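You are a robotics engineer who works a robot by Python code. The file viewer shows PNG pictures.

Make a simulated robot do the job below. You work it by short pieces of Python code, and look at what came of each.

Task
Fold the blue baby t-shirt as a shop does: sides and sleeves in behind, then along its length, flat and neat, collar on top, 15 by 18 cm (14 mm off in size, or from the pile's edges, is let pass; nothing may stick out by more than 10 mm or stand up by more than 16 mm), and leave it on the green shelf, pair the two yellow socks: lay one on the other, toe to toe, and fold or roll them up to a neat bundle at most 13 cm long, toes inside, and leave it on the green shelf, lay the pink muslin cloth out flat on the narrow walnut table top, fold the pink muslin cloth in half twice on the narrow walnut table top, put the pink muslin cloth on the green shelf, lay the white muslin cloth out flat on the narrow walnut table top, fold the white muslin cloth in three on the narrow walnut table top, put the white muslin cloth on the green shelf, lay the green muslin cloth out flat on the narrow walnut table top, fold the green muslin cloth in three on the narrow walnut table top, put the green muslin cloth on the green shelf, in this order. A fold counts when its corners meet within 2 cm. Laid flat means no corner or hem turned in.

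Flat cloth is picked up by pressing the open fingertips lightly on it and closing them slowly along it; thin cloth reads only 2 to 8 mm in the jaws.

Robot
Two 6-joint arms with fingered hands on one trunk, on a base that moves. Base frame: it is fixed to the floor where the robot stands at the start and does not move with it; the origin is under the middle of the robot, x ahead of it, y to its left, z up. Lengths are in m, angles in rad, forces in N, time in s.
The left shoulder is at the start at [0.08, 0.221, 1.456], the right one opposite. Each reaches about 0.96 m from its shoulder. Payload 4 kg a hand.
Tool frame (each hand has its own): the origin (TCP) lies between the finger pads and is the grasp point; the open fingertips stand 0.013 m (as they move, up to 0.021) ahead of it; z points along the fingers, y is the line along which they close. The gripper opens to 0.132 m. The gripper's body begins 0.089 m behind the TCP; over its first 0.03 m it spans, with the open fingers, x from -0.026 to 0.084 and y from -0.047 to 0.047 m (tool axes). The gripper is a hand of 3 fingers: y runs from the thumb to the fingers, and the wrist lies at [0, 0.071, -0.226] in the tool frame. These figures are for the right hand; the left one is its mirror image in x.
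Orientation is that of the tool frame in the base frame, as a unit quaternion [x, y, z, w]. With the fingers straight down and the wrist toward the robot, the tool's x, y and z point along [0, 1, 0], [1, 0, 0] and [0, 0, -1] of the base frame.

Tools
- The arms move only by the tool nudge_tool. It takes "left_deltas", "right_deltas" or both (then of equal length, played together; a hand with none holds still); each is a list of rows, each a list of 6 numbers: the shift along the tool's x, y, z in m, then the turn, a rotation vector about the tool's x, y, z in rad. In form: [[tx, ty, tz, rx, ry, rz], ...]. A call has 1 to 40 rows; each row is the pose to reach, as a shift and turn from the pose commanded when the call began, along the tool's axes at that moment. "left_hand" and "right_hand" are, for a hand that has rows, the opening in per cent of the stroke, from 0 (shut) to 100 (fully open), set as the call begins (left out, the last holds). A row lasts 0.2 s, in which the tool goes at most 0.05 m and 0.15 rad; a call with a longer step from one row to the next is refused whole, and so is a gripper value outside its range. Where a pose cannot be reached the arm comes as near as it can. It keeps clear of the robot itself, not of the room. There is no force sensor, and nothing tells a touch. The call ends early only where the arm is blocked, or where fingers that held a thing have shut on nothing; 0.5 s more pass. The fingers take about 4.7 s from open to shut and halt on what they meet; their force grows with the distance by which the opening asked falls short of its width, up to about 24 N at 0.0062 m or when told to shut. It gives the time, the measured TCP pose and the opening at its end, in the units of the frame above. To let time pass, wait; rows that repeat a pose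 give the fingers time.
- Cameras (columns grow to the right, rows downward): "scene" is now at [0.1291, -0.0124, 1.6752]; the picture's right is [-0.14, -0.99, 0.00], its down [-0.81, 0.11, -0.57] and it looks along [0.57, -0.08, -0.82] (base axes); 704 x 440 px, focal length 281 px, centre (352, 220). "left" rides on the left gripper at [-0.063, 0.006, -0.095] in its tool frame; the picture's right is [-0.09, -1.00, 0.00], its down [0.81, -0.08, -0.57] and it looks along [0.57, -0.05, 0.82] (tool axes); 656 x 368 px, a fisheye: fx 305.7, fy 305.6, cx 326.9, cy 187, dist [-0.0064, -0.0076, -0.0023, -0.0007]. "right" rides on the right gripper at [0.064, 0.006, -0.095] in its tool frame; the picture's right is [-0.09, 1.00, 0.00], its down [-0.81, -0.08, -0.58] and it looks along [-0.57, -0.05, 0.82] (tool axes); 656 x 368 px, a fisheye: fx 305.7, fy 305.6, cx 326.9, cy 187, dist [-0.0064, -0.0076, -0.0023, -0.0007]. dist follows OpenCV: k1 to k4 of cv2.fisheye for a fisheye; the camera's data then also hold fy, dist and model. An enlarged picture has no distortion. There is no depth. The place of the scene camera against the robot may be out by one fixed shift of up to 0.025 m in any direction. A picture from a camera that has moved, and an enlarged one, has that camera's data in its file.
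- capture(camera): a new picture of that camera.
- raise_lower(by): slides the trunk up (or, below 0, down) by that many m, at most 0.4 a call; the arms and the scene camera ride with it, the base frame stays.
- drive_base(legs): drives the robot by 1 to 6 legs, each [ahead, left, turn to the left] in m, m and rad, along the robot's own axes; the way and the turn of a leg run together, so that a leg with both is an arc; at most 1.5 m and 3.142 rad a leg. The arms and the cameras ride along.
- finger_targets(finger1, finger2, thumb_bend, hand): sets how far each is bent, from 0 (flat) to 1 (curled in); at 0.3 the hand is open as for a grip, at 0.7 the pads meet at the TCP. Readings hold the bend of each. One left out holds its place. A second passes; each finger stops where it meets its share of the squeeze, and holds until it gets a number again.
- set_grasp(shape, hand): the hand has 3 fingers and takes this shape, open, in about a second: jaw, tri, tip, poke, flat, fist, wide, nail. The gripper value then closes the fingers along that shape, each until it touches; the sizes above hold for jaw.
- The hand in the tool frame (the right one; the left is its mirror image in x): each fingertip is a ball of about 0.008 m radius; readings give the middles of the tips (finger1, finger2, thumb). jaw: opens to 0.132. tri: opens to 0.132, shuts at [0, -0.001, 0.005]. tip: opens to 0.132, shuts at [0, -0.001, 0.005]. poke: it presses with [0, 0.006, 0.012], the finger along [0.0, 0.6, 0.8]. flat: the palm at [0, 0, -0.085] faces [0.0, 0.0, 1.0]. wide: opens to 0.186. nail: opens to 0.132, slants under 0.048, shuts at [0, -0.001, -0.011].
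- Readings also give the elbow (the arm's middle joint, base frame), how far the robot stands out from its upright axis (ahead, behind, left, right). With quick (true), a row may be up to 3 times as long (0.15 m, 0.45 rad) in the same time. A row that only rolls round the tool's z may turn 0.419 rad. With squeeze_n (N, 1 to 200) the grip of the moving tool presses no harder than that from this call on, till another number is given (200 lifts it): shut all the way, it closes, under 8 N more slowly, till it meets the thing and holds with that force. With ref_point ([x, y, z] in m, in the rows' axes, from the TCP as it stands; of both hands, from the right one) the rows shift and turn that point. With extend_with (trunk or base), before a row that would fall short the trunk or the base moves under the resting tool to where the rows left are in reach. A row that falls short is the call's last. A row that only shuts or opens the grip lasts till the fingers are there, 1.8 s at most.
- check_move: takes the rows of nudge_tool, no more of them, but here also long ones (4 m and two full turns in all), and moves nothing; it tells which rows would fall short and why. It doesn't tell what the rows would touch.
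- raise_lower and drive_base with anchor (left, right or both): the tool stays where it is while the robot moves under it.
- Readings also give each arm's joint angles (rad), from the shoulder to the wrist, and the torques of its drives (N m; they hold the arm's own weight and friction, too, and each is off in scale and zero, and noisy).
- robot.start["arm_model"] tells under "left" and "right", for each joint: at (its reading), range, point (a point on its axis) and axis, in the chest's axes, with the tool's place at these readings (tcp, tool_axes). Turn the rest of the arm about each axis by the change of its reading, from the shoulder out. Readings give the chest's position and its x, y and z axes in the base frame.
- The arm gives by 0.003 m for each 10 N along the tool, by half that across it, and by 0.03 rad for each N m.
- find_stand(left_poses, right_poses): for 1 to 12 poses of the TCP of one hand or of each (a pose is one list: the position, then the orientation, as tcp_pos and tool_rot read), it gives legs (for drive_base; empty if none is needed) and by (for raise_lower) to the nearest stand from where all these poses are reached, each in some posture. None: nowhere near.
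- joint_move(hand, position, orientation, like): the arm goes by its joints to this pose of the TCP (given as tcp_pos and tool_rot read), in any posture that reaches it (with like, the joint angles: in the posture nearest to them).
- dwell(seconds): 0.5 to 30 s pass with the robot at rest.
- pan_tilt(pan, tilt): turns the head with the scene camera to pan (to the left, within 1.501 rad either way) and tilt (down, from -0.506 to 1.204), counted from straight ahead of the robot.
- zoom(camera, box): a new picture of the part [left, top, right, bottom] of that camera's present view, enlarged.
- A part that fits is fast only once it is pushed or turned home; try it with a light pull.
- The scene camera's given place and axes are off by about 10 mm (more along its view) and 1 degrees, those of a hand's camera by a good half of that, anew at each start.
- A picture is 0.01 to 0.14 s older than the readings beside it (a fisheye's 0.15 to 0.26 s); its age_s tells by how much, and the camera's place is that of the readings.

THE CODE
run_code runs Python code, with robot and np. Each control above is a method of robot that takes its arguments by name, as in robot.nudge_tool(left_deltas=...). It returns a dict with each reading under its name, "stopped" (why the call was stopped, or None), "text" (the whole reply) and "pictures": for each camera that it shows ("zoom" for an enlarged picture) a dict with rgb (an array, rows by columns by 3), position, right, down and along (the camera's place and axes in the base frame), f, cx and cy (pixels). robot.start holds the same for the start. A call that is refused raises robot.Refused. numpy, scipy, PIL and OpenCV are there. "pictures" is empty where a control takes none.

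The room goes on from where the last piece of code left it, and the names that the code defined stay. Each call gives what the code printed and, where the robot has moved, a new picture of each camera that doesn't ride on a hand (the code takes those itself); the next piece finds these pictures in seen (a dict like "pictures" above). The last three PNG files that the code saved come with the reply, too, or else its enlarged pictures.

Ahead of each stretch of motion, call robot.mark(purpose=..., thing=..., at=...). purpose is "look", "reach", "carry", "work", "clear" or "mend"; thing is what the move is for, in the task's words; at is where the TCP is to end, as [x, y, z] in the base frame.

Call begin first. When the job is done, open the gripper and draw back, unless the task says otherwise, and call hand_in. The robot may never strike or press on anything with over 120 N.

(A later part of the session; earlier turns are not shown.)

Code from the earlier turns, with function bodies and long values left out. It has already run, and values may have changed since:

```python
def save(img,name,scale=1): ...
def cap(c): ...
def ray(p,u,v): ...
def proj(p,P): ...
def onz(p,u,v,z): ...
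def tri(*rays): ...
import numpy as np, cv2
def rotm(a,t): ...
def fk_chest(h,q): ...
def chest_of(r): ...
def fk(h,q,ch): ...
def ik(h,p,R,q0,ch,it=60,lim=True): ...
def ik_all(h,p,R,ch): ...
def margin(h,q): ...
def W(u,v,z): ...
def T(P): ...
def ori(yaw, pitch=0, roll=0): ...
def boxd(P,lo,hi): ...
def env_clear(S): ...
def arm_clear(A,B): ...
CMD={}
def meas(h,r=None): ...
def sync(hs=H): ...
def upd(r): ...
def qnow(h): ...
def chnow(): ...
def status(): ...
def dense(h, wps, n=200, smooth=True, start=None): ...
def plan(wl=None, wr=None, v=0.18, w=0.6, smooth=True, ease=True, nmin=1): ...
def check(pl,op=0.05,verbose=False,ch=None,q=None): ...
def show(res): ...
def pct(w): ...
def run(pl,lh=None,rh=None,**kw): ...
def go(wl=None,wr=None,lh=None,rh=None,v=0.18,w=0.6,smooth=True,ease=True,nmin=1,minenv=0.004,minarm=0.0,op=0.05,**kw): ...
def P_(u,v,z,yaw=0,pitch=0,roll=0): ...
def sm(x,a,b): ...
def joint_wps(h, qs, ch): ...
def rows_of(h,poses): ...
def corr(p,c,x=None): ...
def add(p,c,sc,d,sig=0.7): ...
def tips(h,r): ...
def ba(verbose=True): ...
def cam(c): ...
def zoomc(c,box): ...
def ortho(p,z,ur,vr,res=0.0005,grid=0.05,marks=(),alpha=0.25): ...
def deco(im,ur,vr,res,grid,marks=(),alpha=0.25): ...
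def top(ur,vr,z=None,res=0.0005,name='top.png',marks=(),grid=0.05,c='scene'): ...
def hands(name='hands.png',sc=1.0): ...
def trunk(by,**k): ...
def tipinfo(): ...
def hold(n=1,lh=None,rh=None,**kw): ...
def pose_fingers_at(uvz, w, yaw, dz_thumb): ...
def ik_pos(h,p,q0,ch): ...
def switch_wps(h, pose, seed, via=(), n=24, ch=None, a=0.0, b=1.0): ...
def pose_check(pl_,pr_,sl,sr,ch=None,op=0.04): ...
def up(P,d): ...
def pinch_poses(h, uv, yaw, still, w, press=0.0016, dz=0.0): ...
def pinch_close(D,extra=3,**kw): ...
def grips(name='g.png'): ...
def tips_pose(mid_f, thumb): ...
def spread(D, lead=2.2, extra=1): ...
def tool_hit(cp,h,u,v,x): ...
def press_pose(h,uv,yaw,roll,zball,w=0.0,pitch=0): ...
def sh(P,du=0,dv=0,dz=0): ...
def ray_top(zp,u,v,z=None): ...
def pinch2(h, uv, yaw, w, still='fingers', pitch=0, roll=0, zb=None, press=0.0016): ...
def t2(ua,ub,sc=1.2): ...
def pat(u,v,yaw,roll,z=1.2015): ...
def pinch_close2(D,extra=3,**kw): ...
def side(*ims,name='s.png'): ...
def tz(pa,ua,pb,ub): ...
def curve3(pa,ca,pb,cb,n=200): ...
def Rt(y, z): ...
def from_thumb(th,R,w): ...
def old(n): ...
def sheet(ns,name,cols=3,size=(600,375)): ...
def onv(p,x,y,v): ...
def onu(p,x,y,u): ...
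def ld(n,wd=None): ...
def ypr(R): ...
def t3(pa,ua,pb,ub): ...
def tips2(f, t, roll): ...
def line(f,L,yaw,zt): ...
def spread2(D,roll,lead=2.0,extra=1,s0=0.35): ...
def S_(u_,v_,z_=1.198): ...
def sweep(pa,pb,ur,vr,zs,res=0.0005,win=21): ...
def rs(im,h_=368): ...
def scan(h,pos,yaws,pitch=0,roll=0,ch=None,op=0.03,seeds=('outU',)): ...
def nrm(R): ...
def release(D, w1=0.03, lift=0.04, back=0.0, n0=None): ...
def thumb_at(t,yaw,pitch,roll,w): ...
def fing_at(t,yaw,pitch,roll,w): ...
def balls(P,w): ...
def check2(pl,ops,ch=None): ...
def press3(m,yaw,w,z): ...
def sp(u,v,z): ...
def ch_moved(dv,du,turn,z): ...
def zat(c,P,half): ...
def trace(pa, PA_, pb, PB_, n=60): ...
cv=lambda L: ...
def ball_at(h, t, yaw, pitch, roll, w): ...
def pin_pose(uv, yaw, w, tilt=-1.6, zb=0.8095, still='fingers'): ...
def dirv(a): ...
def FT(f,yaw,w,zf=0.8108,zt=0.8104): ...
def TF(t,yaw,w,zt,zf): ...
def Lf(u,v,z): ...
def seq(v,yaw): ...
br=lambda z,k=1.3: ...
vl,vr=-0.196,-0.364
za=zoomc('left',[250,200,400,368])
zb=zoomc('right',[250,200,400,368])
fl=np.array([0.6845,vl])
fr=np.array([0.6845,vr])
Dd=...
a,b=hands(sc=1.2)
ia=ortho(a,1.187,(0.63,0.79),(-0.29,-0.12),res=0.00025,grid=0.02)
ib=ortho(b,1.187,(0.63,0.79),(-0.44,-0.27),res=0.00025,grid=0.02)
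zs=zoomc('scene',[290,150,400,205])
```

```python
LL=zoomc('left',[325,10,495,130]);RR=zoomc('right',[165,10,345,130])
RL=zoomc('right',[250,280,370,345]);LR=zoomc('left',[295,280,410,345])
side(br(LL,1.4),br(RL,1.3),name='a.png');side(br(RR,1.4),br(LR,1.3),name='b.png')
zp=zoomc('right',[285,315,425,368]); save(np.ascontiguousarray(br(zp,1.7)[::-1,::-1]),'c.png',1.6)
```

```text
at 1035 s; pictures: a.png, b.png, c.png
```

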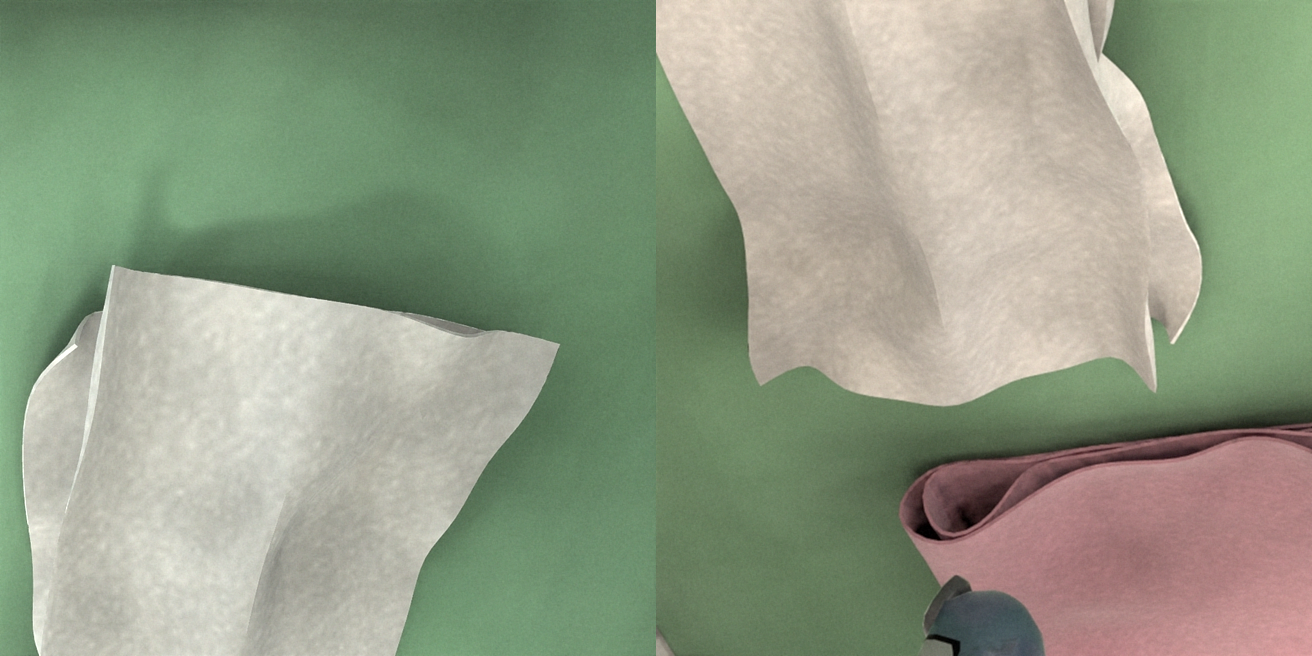

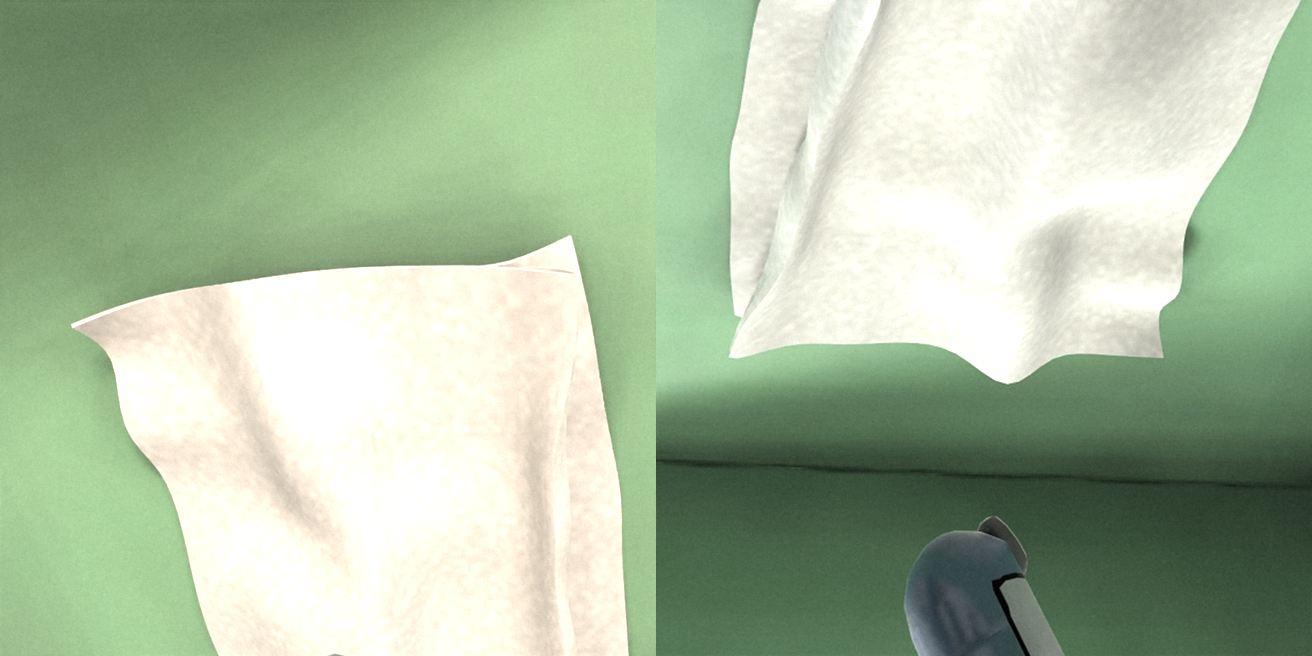

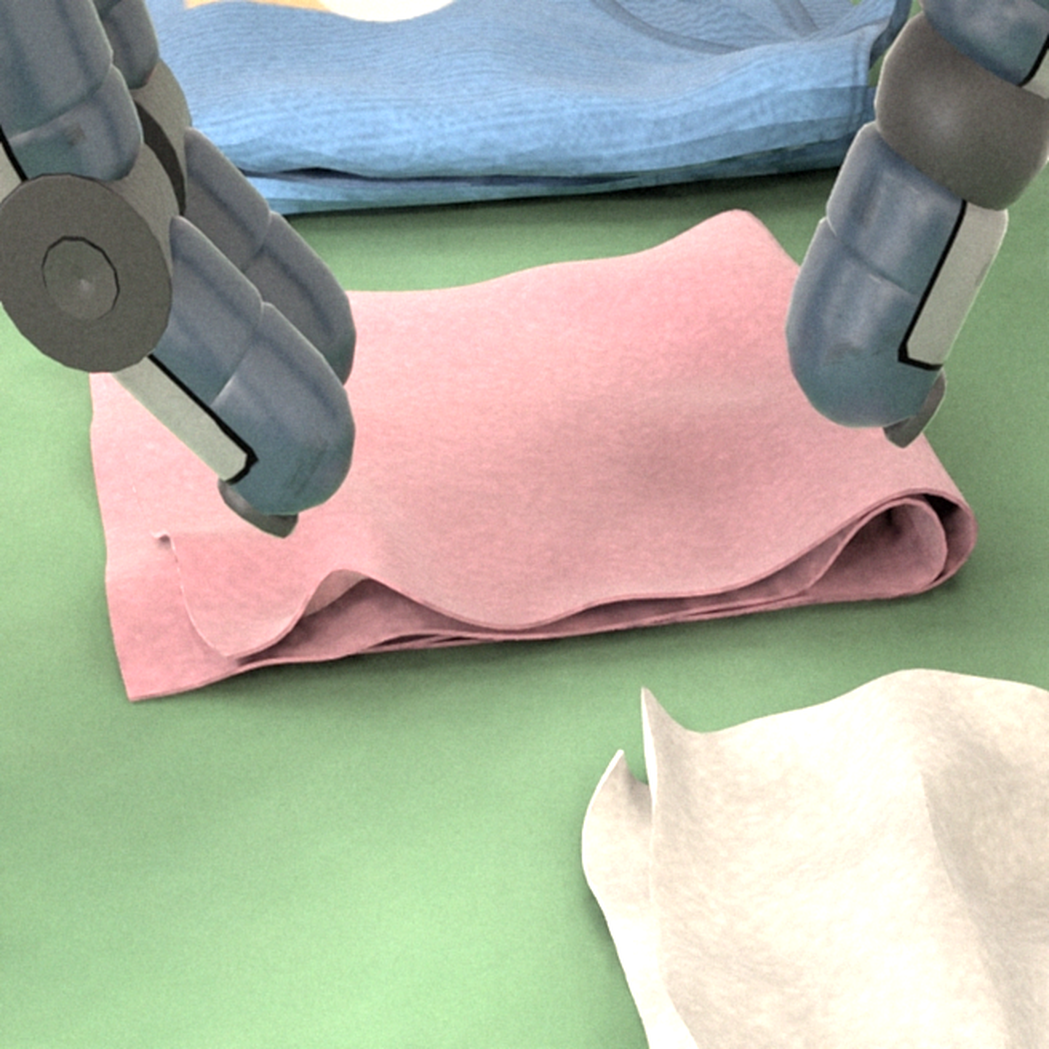

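```python
print('L far corner',t3(LL,(559,344),RL,(761-656,385)))
print('L fold2 end',t3(LL,(113,266),RL,(1156-656,392)))
print('L near corner',t3(LL,(76,346),RL,(1173-656,343)))
print('L fold1?',T(onz(LL,485,331,1.187)))
print('R far corner',t3(RR,(72,326),LR,(1163-656,358)))
print('R fold2 end',t3(RR,(574,272),LR,(730-656,357)))
print('R near corner',t3(RR,(571,236),LR,(738-656,316)))
zs=zoomc('scene',[290,150,400,205])
print('mid edge',t3(zs,(700/1.8,465/1.8),b,((1172-787)/1.2,235/1.2)))
for px in [(130,697),(360,652),(155,536),(235,657),(345,571)]:
    x,y=656-px[0]/1.6,656-px[1]/1.6
    print(px,[np.round(T(onz(zp,x,y,z)),3) for z in (1.185,1.2)])
```

```text
L far corner (array([ 0.7455, -0.1552,  1.191 ]), 0.5)
L fold2 end (array([ 0.6696, -0.1501,  1.1945]), 0.6)
L near corner (array([ 0.6654, -0.1624,  1.1923]), 0.5)
L fold1? [ 0.734  -0.1548  1.187 ]
R far corner (array([ 0.739 , -0.408 ,  1.1913]), 0.8)
R fold2 end (array([ 0.6569, -0.4065,  1.1957]), 0.7)
R near corner (array([ 0.6576, -0.4104,  1.1851]), 0.3)
mid edge (array([ 0.6744, -0.3056,  1.1943]), 7.7)
(130, 697) [array([ 0.593, -0.126,  1.185]), array([ 0.599, -0.154,  1.2  ])]
(360, 652) [array([ 0.628, -0.117,  1.185]), array([ 0.63 , -0.146,  1.2  ])]
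(155, 536) [array([ 0.594, -0.076,  1.185]), array([ 0.6  , -0.109,  1.2  ])]
(235, 657) [array([ 0.609, -0.117,  1.185]), array([ 0.613, -0.145,  1.2  ])]
(345, 571) [array([ 0.626, -0.092,  1.185]), array([ 0.628, -0.123,  1.2  ])]
at 1035 s; pictures: 1643_zoom.png
```

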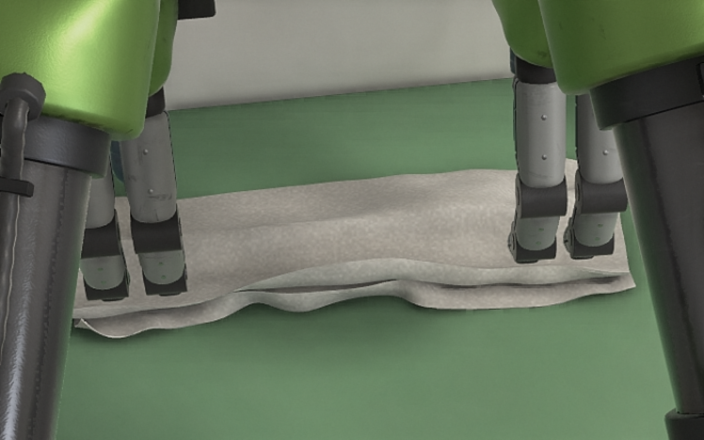

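```python
tl=(0.727,-0.277);fr=np.array([0.676,-0.374])
rl=-7
L0=TF(tl,0,0.012,1.1922,1.1950);L1=TF(tl,0,0.041,1.1922,1.1946)
R0=FT(fr,-6,0.012,1.1922,1.1955);R1=FT(fr,-6,0.041,1.1922,1.1942)
for s in (1,-1): print(s,T(tips2(*L0,s*7)[0][1][:,2]))
```

```text
1 [-0.1295  0.1218 -0.9841]
-1 [-0.1295 -0.1218 -0.9841]
at 1035 s; pictures: none, as the robot has not moved
```

```python
tl=(0.727,-0.273)
L0=TF(tl,0,0.012,1.1922,1.1950);L1=TF(tl,0,0.041,1.1922,1.1948)
Pl=tips2(*L0,-4)[0];Pr=tips2(*R0,0)[0]
robot.mark(purpose='work',thing='white muslin cloth',at=Pl[0].tolist())
pl=plan([up(Pl,0.028),up(Pl,0.008),Pl],[up(Pr,0.028),up(Pr,0.008),Pr],v=0.08); r=check2(pl,{'left':0.03,'right':0.03})
if r[0]<0.002 and r[1]>0.002 and r[2]>0.005:
    rr=run(pl,0.012,0.012)
    if not rr['stopped']:
        status()
        spread2({'left':L0+L1,'right':R0+R1},{'left':-4,'right':0},lead=1.0,extra=1)
        status(); a,b=hands(sc=1.2); zs=zoomc('scene',[290,150,400,205]); save(zs['rgb'],'c.png',1.8)
```

```text
ik 0.0 mar 0.04 (0.011, 'cam', 'brR', 'right', 8) (0.019, 'wrist', 'wrist', 4) 10 {'left': [-0.38, 0.82, 1.09, -0.15, -1.36, -2.75], 'right': [-0.19, 0.51, 1.61, -0.21, -1.37, -2.88]}
left uvz [ 0.7124 -0.2724  1.2002] err mm [-0.2  0.3  2.1] rot err 0.003 w 0.0109 q [-0.38  0.81  1.12 -0.15 -1.37 -2.75]
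right uvz [ 0.6894 -0.3764  1.2   ] err mm [-0.2 -1.   1.7] rot err 0.01 w 0.0115 q [-0.18  0.5   1.63 -0.21 -1.38 -2.88]
clock 1037.2 chest z 1.5818 stopped None
left uvz [ 0.6974 -0.2724  1.2006] err mm [-0.4  0.3  2.6] rot err 0.006 w 0.0405 q [-0.4   0.72  1.28 -0.18 -1.38 -2.74]
right uvz [ 0.7036 -0.3781  1.1993] err mm [-0.7 -1.2  1.6] rot err 0.011 w 0.041 q [-0.17  0.57  1.52 -0.18 -1.4  -2.89]
clock 1038.9 chest z 1.5818 stopped None
at 1039 s; pictures: scene, hands.png, c.png
```

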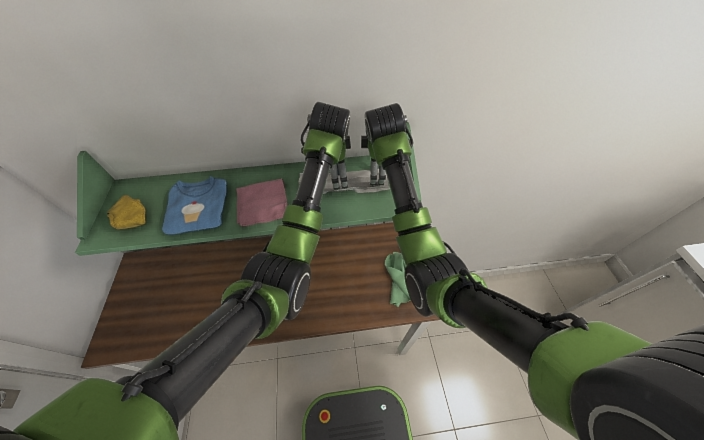

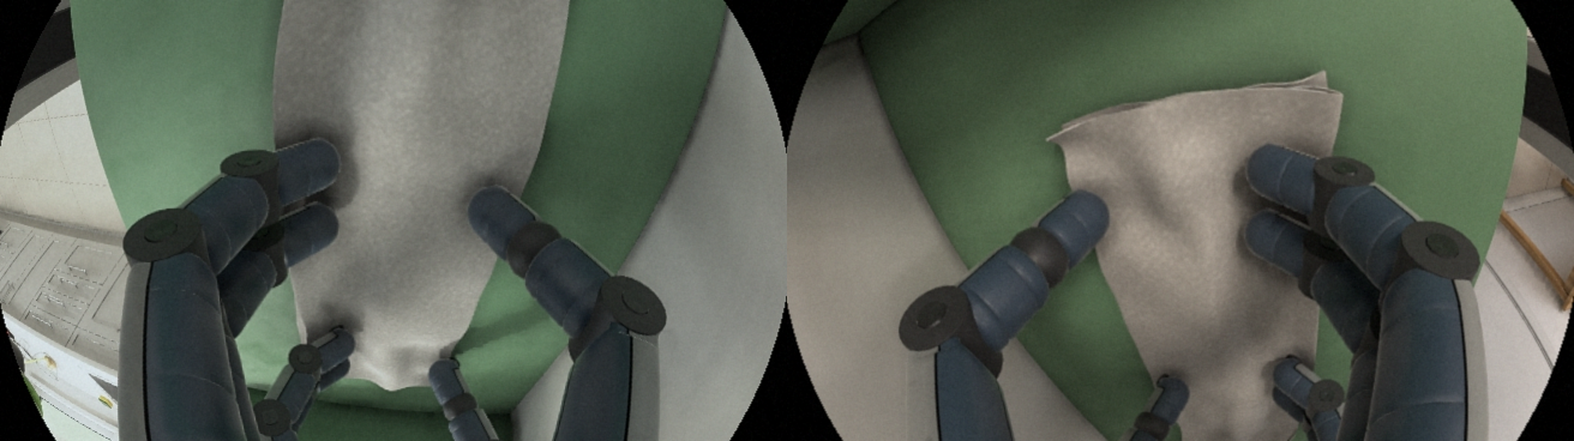

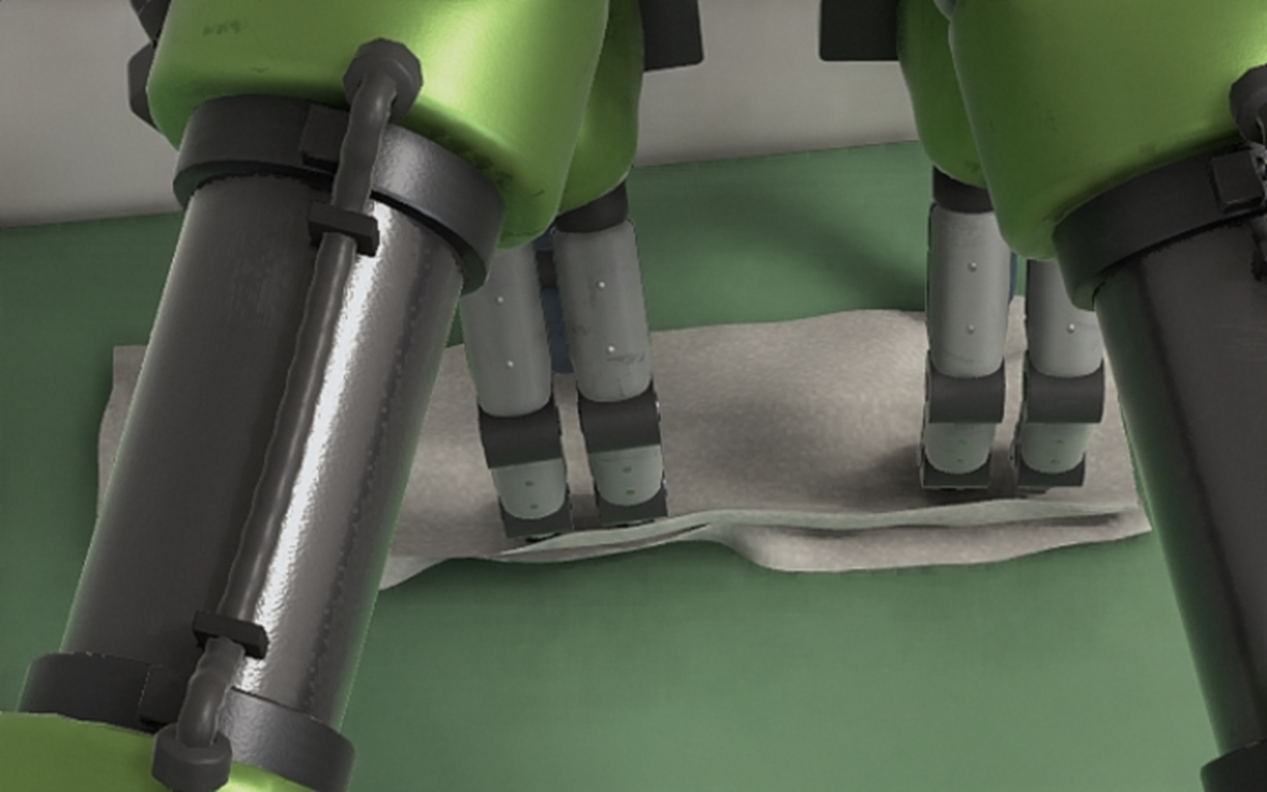

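```python
def sh(FTp,du,z=None):
    f,t=[np.array(x,float) for x in FTp];f[0]+=du;t[0]+=du
    if z is not None:f[2]=z;t[2]=z-0.0003
    return f,t
wl=[tips2(*sh(L1,0.003,1.1930),-4)[0],tips2(*sh(L1,0.021,1.1930),-4)[0]]
wr=[tips2(*sh(R1,0.003,1.1926),0)[0],tips2(*sh(R1,0.021,1.1926),0)[0]]
pl=plan(wl,wr,v=0.03); r=check2(pl,{'left':0.041,'right':0.041})
if r[0]<0.002 and r[1]>-0.001 and r[2]>0.005:
    run(pl)
    robot.mark(purpose='clear',thing='white muslin cloth',at=W(0.62,-0.2,1.26).tolist())
    go([up(CMD['left'],0.022),P_(0.69,-0.25,1.248,0),P_(0.64,-0.205,1.26,0)],[up(CMD['right'],0.022),P_(0.69,-0.375,1.248,-5),P_(0.64,-0.375,1.26,-4)],v=0.09,op=0.041,minenv=-0.001)
    a,b=hands(sc=1.2)
    ia=ortho(a,1.187,(0.63,0.79),(-0.29,-0.12),res=0.00025,grid=0.02);ib=ortho(b,1.187,(0.63,0.79),(-0.44,-0.27),res=0.00025,grid=0.02)
    side(ia,ib)
    zs=zoomc('scene',[290,150,400,205]); save(zs['rgb'],'c.png',1.8)
```

```text
ik 0.0 mar 0.11 (0.007, 'thumb', 'wall', 'right', 5) (0.005, 'wrist', 'wrist', 0) 6 {'left': [-0.39, 0.75, 1.19, -0.19, -1.29, -2.74], 'right': [-0.16, 0.66, 1.36, -0.17, -1.37, -2.89]}
at 1039 s; pictures: none, as the robot has not moved
```

```python
wl=[tips2(*sh(L1,0.003,1.1932),-5.5)[0],tips2(*sh(L1,0.021,1.1932),-5.5)[0]]
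pl=plan(wl,wr,v=0.03); r=check2(pl,{'left':0.041,'right':0.041})
if r[0]<0.002 and r[1]>-0.001 and r[2]>0.005:
    run(pl)
    robot.mark(purpose='clear',thing='white muslin cloth',at=W(0.64,-0.205,1.26).tolist())
    go([up(CMD['left'],0.022),P_(0.69,-0.25,1.248,0),P_(0.64,-0.205,1.26,0)],[up(CMD['right'],0.022),P_(0.69,-0.375,1.248,-5),P_(0.64,-0.375,1.26,-4)],v=0.09,op=0.041,minenv=-0.001)
    a,b=hands(sc=1.2)
    ia=ortho(a,1.187,(0.63,0.79),(-0.29,-0.12),res=0.00025,grid=0.02);ib=ortho(b,1.187,(0.63,0.79),(-0.44,-0.27),res=0.00025,grid=0.02)
    side(ia,ib)
    zs=zoomc('scene',[290,150,400,205]); save(zs['rgb'],'c.png',1.8)
```

```text
ik 0.0 mar 0.11 (0.007, 'thumb', 'wall', 'right', 5) (0.008, 'wrist', 'wrist', 0) 6 {'left': [-0.38, 0.75, 1.2, -0.17, -1.29, -2.74], 'right': [-0.16, 0.66, 1.36, -0.17, -1.37, -2.89]}
at 1043 s; pictures: scene, hands.png, s.png, c.png
```

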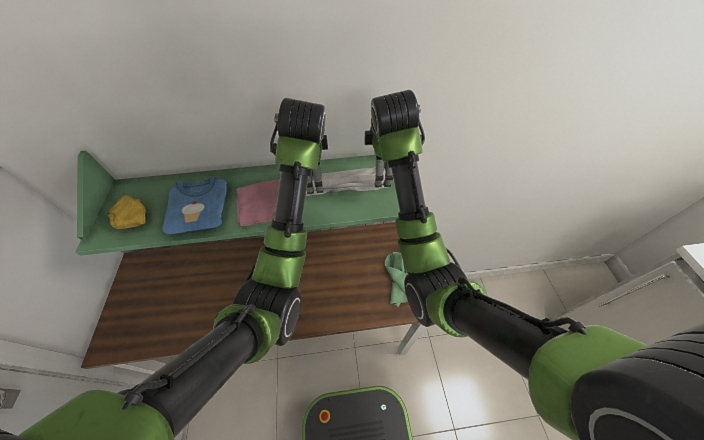

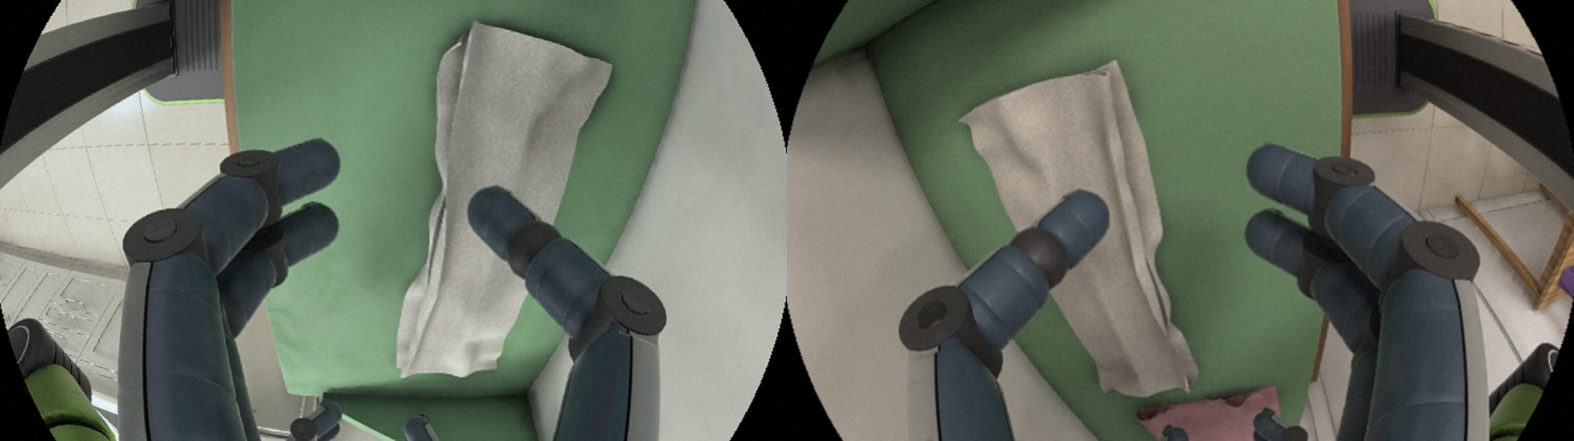

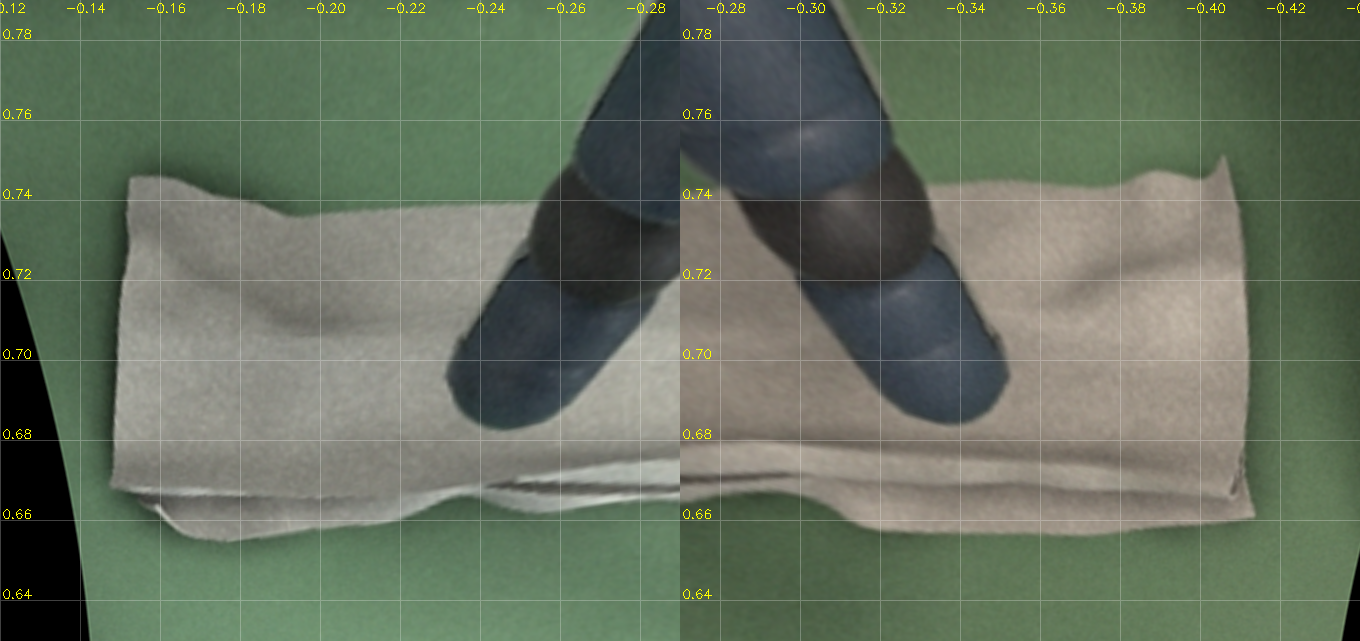

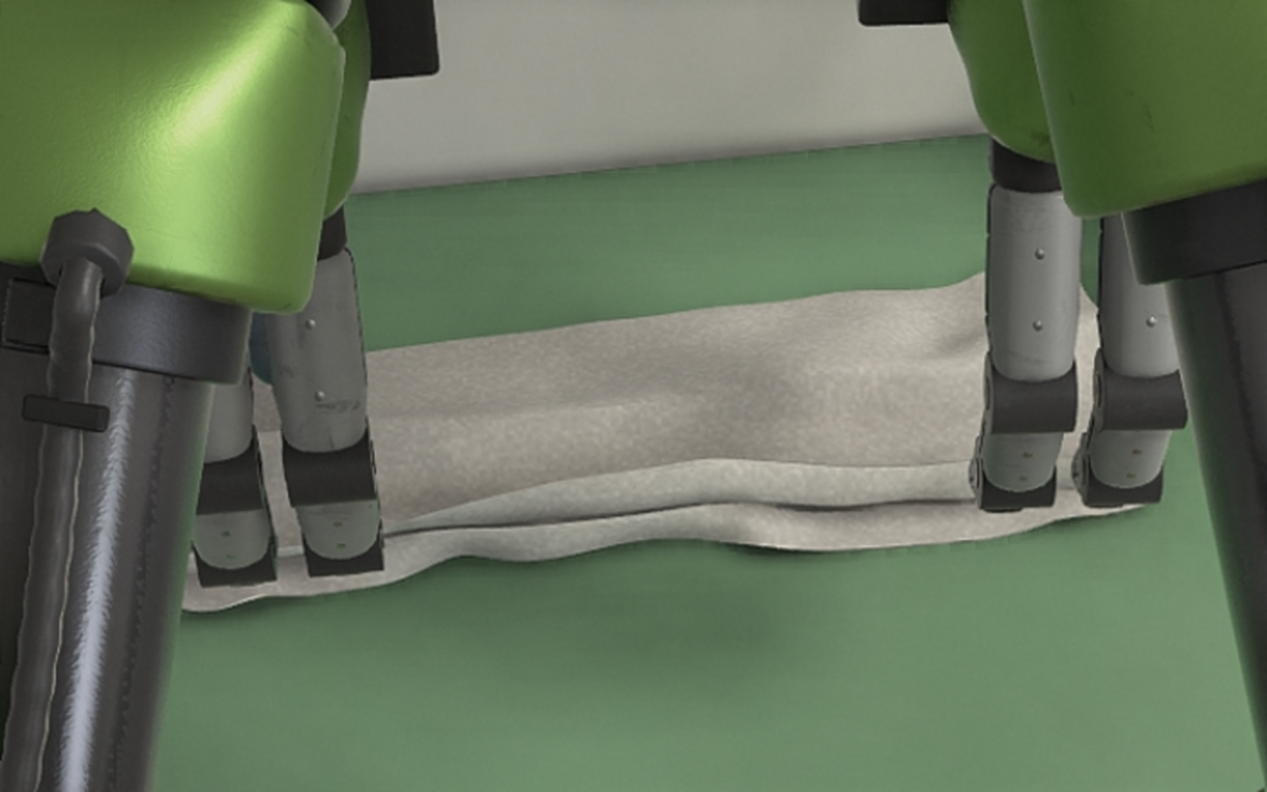

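```python
LL=zoomc('left',[355,5,520,120]);RR=zoomc('right',[135,25,305,140])
RL=zoomc('right',[245,280,360,345]);LR=zoomc('left',[320,275,435,340])
side(br(LL,1.3),br(RL,1.2),name='a.png');side(br(RR,1.15),br(LR,1.1),name='b.png')
```

```text
at 1043 s; pictures: a.png, b.png
```

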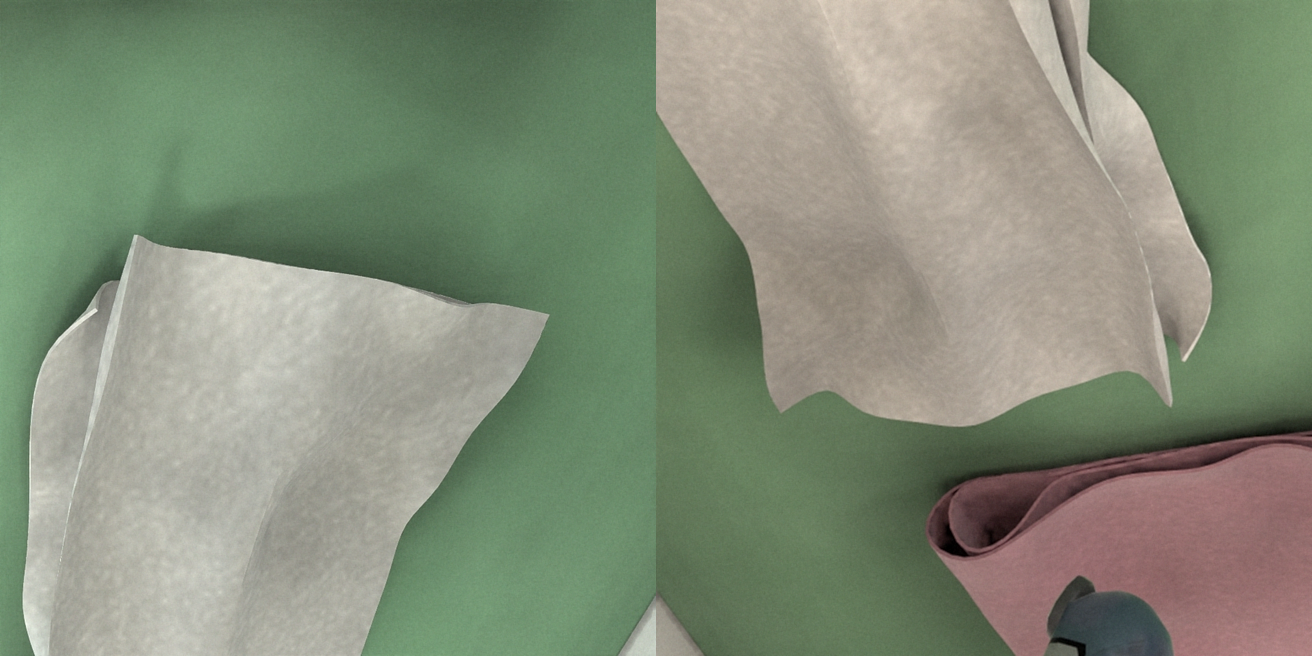

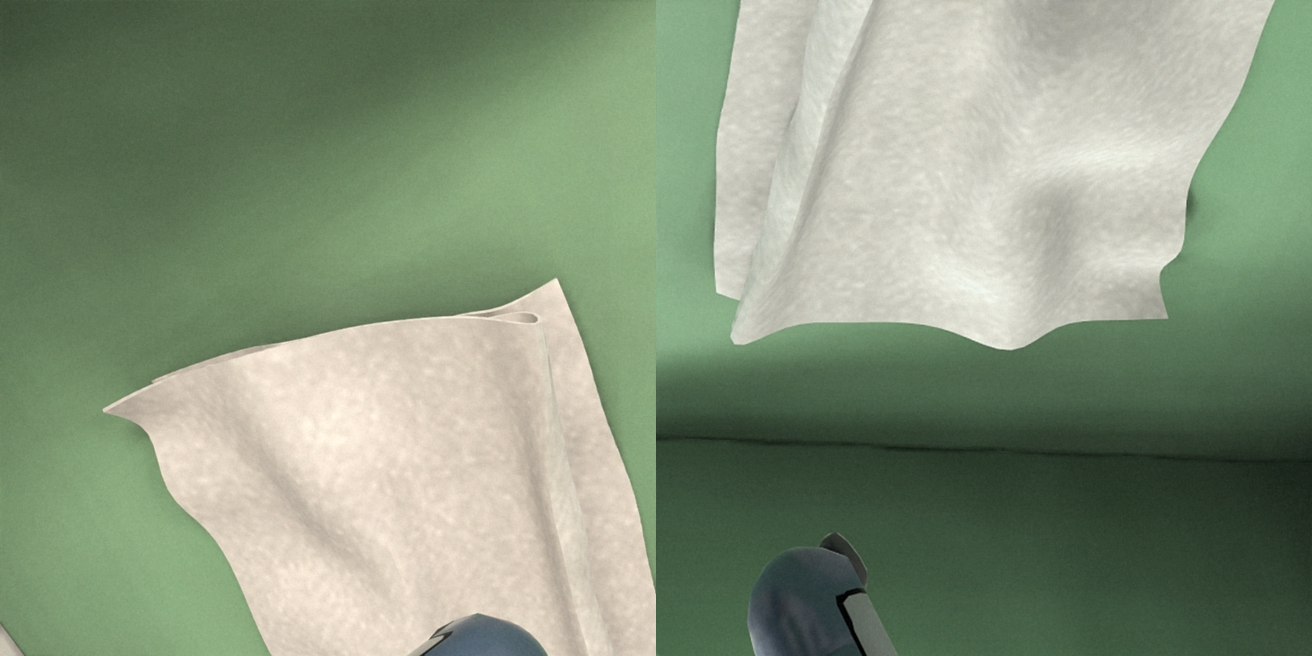

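```python
print('L far corner',t3(LL,(549,315),RL,(780-656,413)))
print('L fold2 end',t3(LL,(135,236),RL,(1171-656,406)))
print('L near corner',t3(LL,(97,310),RL,(1185-656,361)))
print('L fold1?',T(onz(LL,472,303,1.187)))
print('R far corner',t3(RR,(103,410),LR,(1167-656,319)))
print('R fold2 end',t3(RR,(538,318),LR,(735-656,343)))
print('R near corner',t3(RR,(556,279),LR,(716-656,292)))
print('R fold1',T(onz(RR,153,381,1.186)))
```

```text
L far corner (array([ 0.744 , -0.1525,  1.1911]), 0.8)
L fold2 end (array([ 0.6676, -0.1473,  1.1941]), 1.0)
L near corner (array([ 0.6635, -0.1587,  1.1921]), 0.6)
L fold1? [ 0.7309 -0.1521  1.187 ]
R far corner (array([ 0.7474, -0.4066,  1.1898]), 1.2)
R fold2 end (array([ 0.663 , -0.4097,  1.1966]), 0.7)
R near corner (array([ 0.6604, -0.4133,  1.1839]), 1.1)
R fold1 [ 0.7396 -0.4092  1.186 ]
at 1043 s; pictures: none, as the robot has not moved
```

```python
robot.mark(purpose='clear',thing='white muslin cloth',at=W(0.49,-0.125,1.135).tolist())
wl=[P_(0.55,-0.18,1.258,0,12),P_(0.495,-0.15,1.22,0,30),P_(0.49,-0.125,1.135,0,45)]
wr=[P_(0.54,-0.375,1.258,-4,0),P_(0.475,-0.385,1.22,-6,0),P_(0.46,-0.40,1.135,-8,0)]
pl=plan(wl,wr,v=0.15); r=check2(pl,{'left':0.041,'right':0.041})
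if r[0]<0.002 and r[1]>0.005 and r[2]>0.005:
    run(pl); a,b=hands(sc=1.2)
    print(proj(a,W(0.585,-0.12,1.187)))
    zp=zat('left',(0.585,-0.095,1.187),60); save(np.ascontiguousarray(np.rot90(br(zp,1.3))),'a.png',1.6)
```

```text
ik 0.0 mar 0.05 (0.031, 'thumb', 'shelf', 'right', 9) (0.058, 'wrist', 'wrist', 0) 11 {'left': [-0.47, -0.43, 2.16, -1.09, -0.53, -2.08], 'right': [-0.24, -0.08, 2.23, -0.25, -1.49, -2.82]}
[522.1033 154.5898]
at 1046 s; pictures: scene, hands.png, a.png
```

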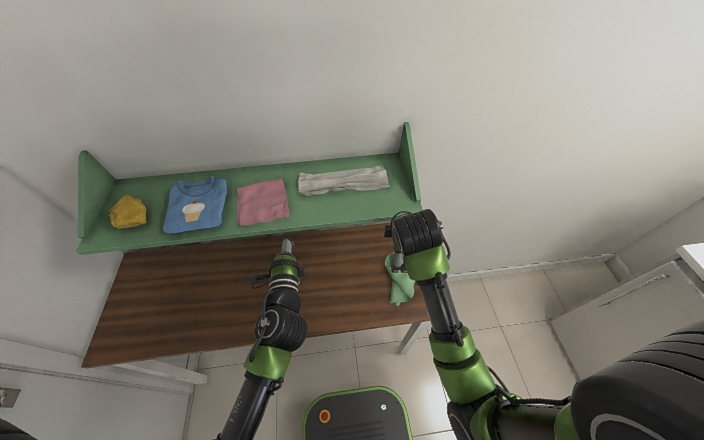

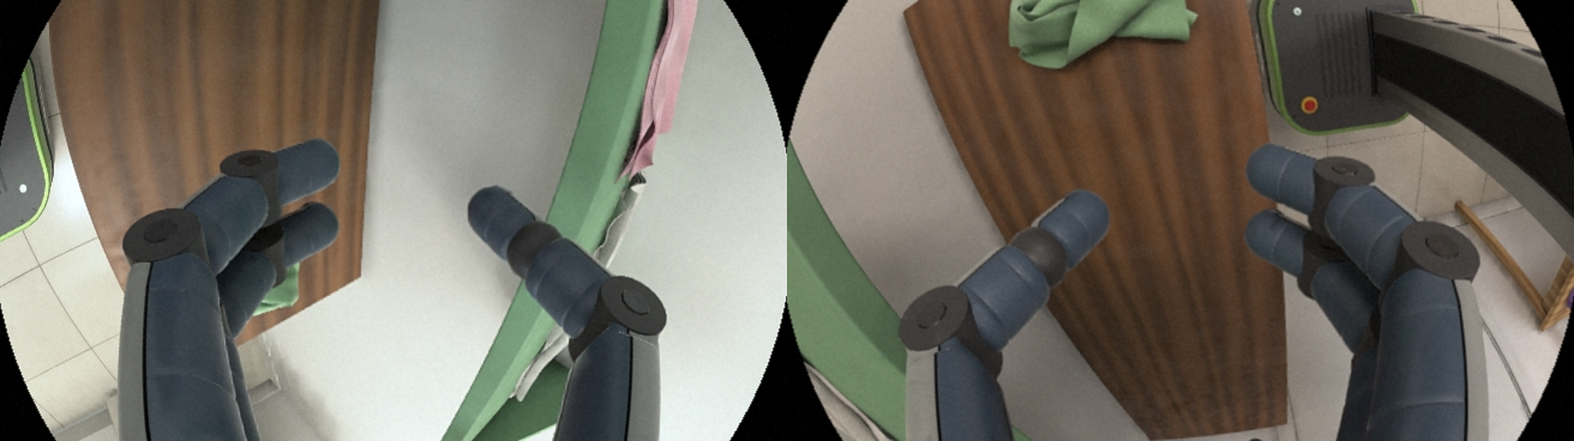

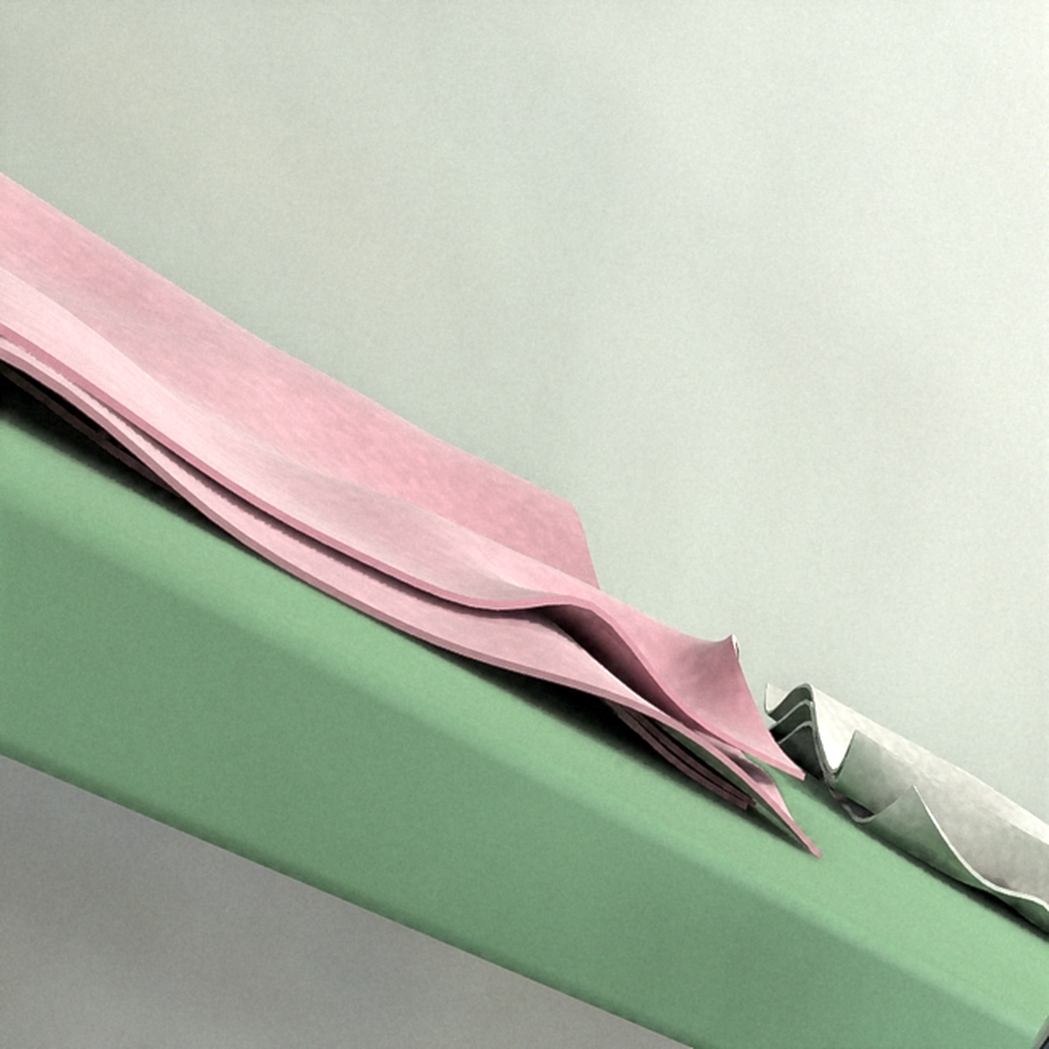

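```python
c=proj(a,W(0.583,-0.118,1.186)); print(c)
zq=zoomc('left',[c[0]-20,c[1]-28,c[0]+20,c[1]+12]); im=np.rot90(np.clip(255*(zq['rgb']/255.)**0.6,0,255).astype(np.uint8)); save(np.ascontiguousarray(im),'a.png',1.6)
print(T(zq['position']))
def unrot(x,y,s=1.6): return 655-y/s,x/s
for nm,px in [('second',(820,856)),('top',(803,778)),('low',(750,808))]:
    x,y=unrot(*px); print(nm,[np.round(T(onz(zp,x,y,z)),4).tolist() for z in (1.183,1.184,1.185,1.187,1.19)])
```

```text
[521.2026 151.5845]
[ 0.416  -0.0627  1.1971]
second [[0.5647, -0.115, 1.183], [0.5542, -0.1113, 1.184], [0.5436, -0.1076, 1.185], [0.5224, -0.1002, 1.187], [0.4907, -0.089, 1.19]]
top [[0.6584, -0.1409, 1.183], [0.6412, -0.1353, 1.184], [0.6239, -0.1298, 1.185], [0.5895, -0.1187, 1.187], [0.5378, -0.102, 1.19]]
low [[0.5731, -0.1091, 1.183], [0.562, -0.1058, 1.184], [0.5508, -0.1025, 1.185], [0.5285, -0.0959, 1.187], [0.495, -0.086, 1.19]]
at 1046 s; pictures: a.png
```

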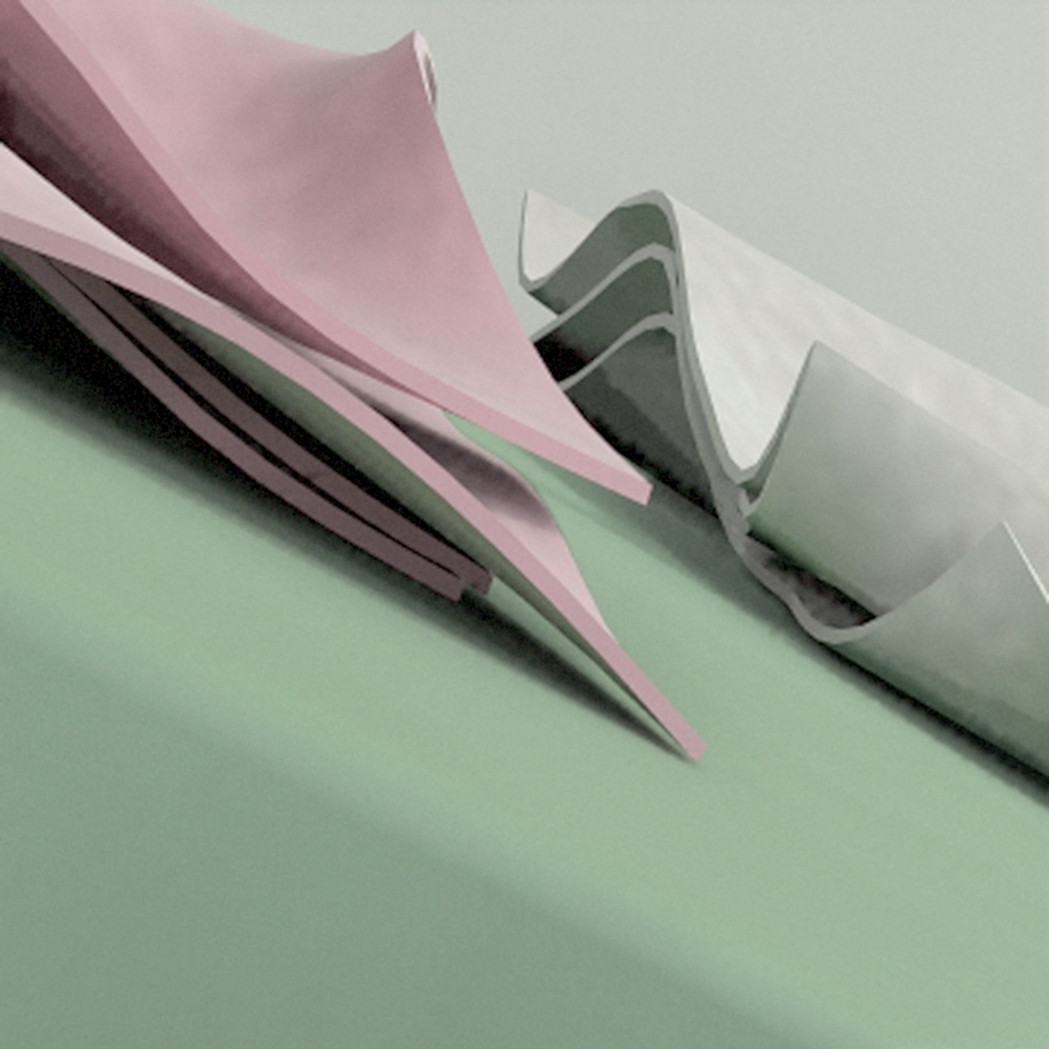

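```python
from scipy.optimize import brentq
def pt(px,z): 
    x,y=unrot(*px); return T(onz(zq,x,y,z))
z0=brentq(lambda z:pt((697,762),z)[0]-0.577,1.175,1.19); print(z0,pt((697,762),z0))
print('bottom',pt((460,601),z0),'third',pt((490,592),z0+0.0009))
print('edge',pt((0,598),z0),pt((440,808),z0),pt((890,1045),z0))
for z in (0.003,0.004,0.005):print('top',pt((648,503),z0+z))
zs=top((0.55,0.77),(-0.16,0.06),z=1.186,res=0.00025,grid=0.02)
```

```text
1.1815839277341917 [ 0.577  -0.1194  1.1816]
bottom [ 0.586  -0.1125  1.1816] third [ 0.5838 -0.1128  1.1825]
edge [ 0.5344 -0.0871  1.1816] [ 0.5371 -0.0994  1.1816] [ 0.5365 -0.113   1.1816]
top [ 0.631  -0.1323  1.1846]
top [ 0.6138 -0.1267  1.1856]
top [ 0.5965 -0.1211  1.1866]
at 1046 s; pictures: top.png
```

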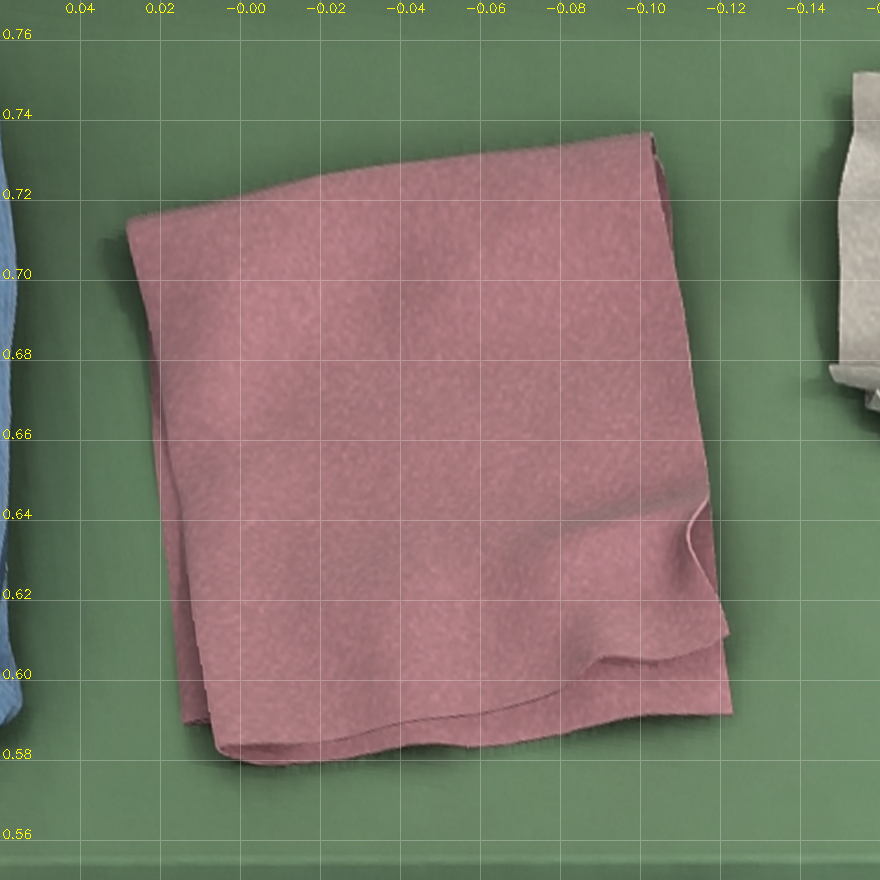

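```python
pa=proj(zs,W(0.5915,-0.1232,1.186));pb=proj(zs,W(0.6115,-0.1222,1.186))
A_=t3(zq,unrot(702,752),zs,tuple(pa));B_=t3(zq,unrot(650,493),zs,tuple(pb));print(A_,B_,np.linalg.norm(A_[0]-B_[0]))
zg=top((0.38,0.70),(-0.60,-0.34),res=0.0003,grid=0.02)
zr=zoomc('right',[170,0,360,90]); save(zr['rgb'],'b.png',1.6)
```

```text
(array([ 0.5941, -0.1238,  1.1811]), 1.7) (array([ 0.6099, -0.1239,  1.1868]), 1.6) 0.01679702354585483
at 1046 s; pictures: top.png, b.png
```

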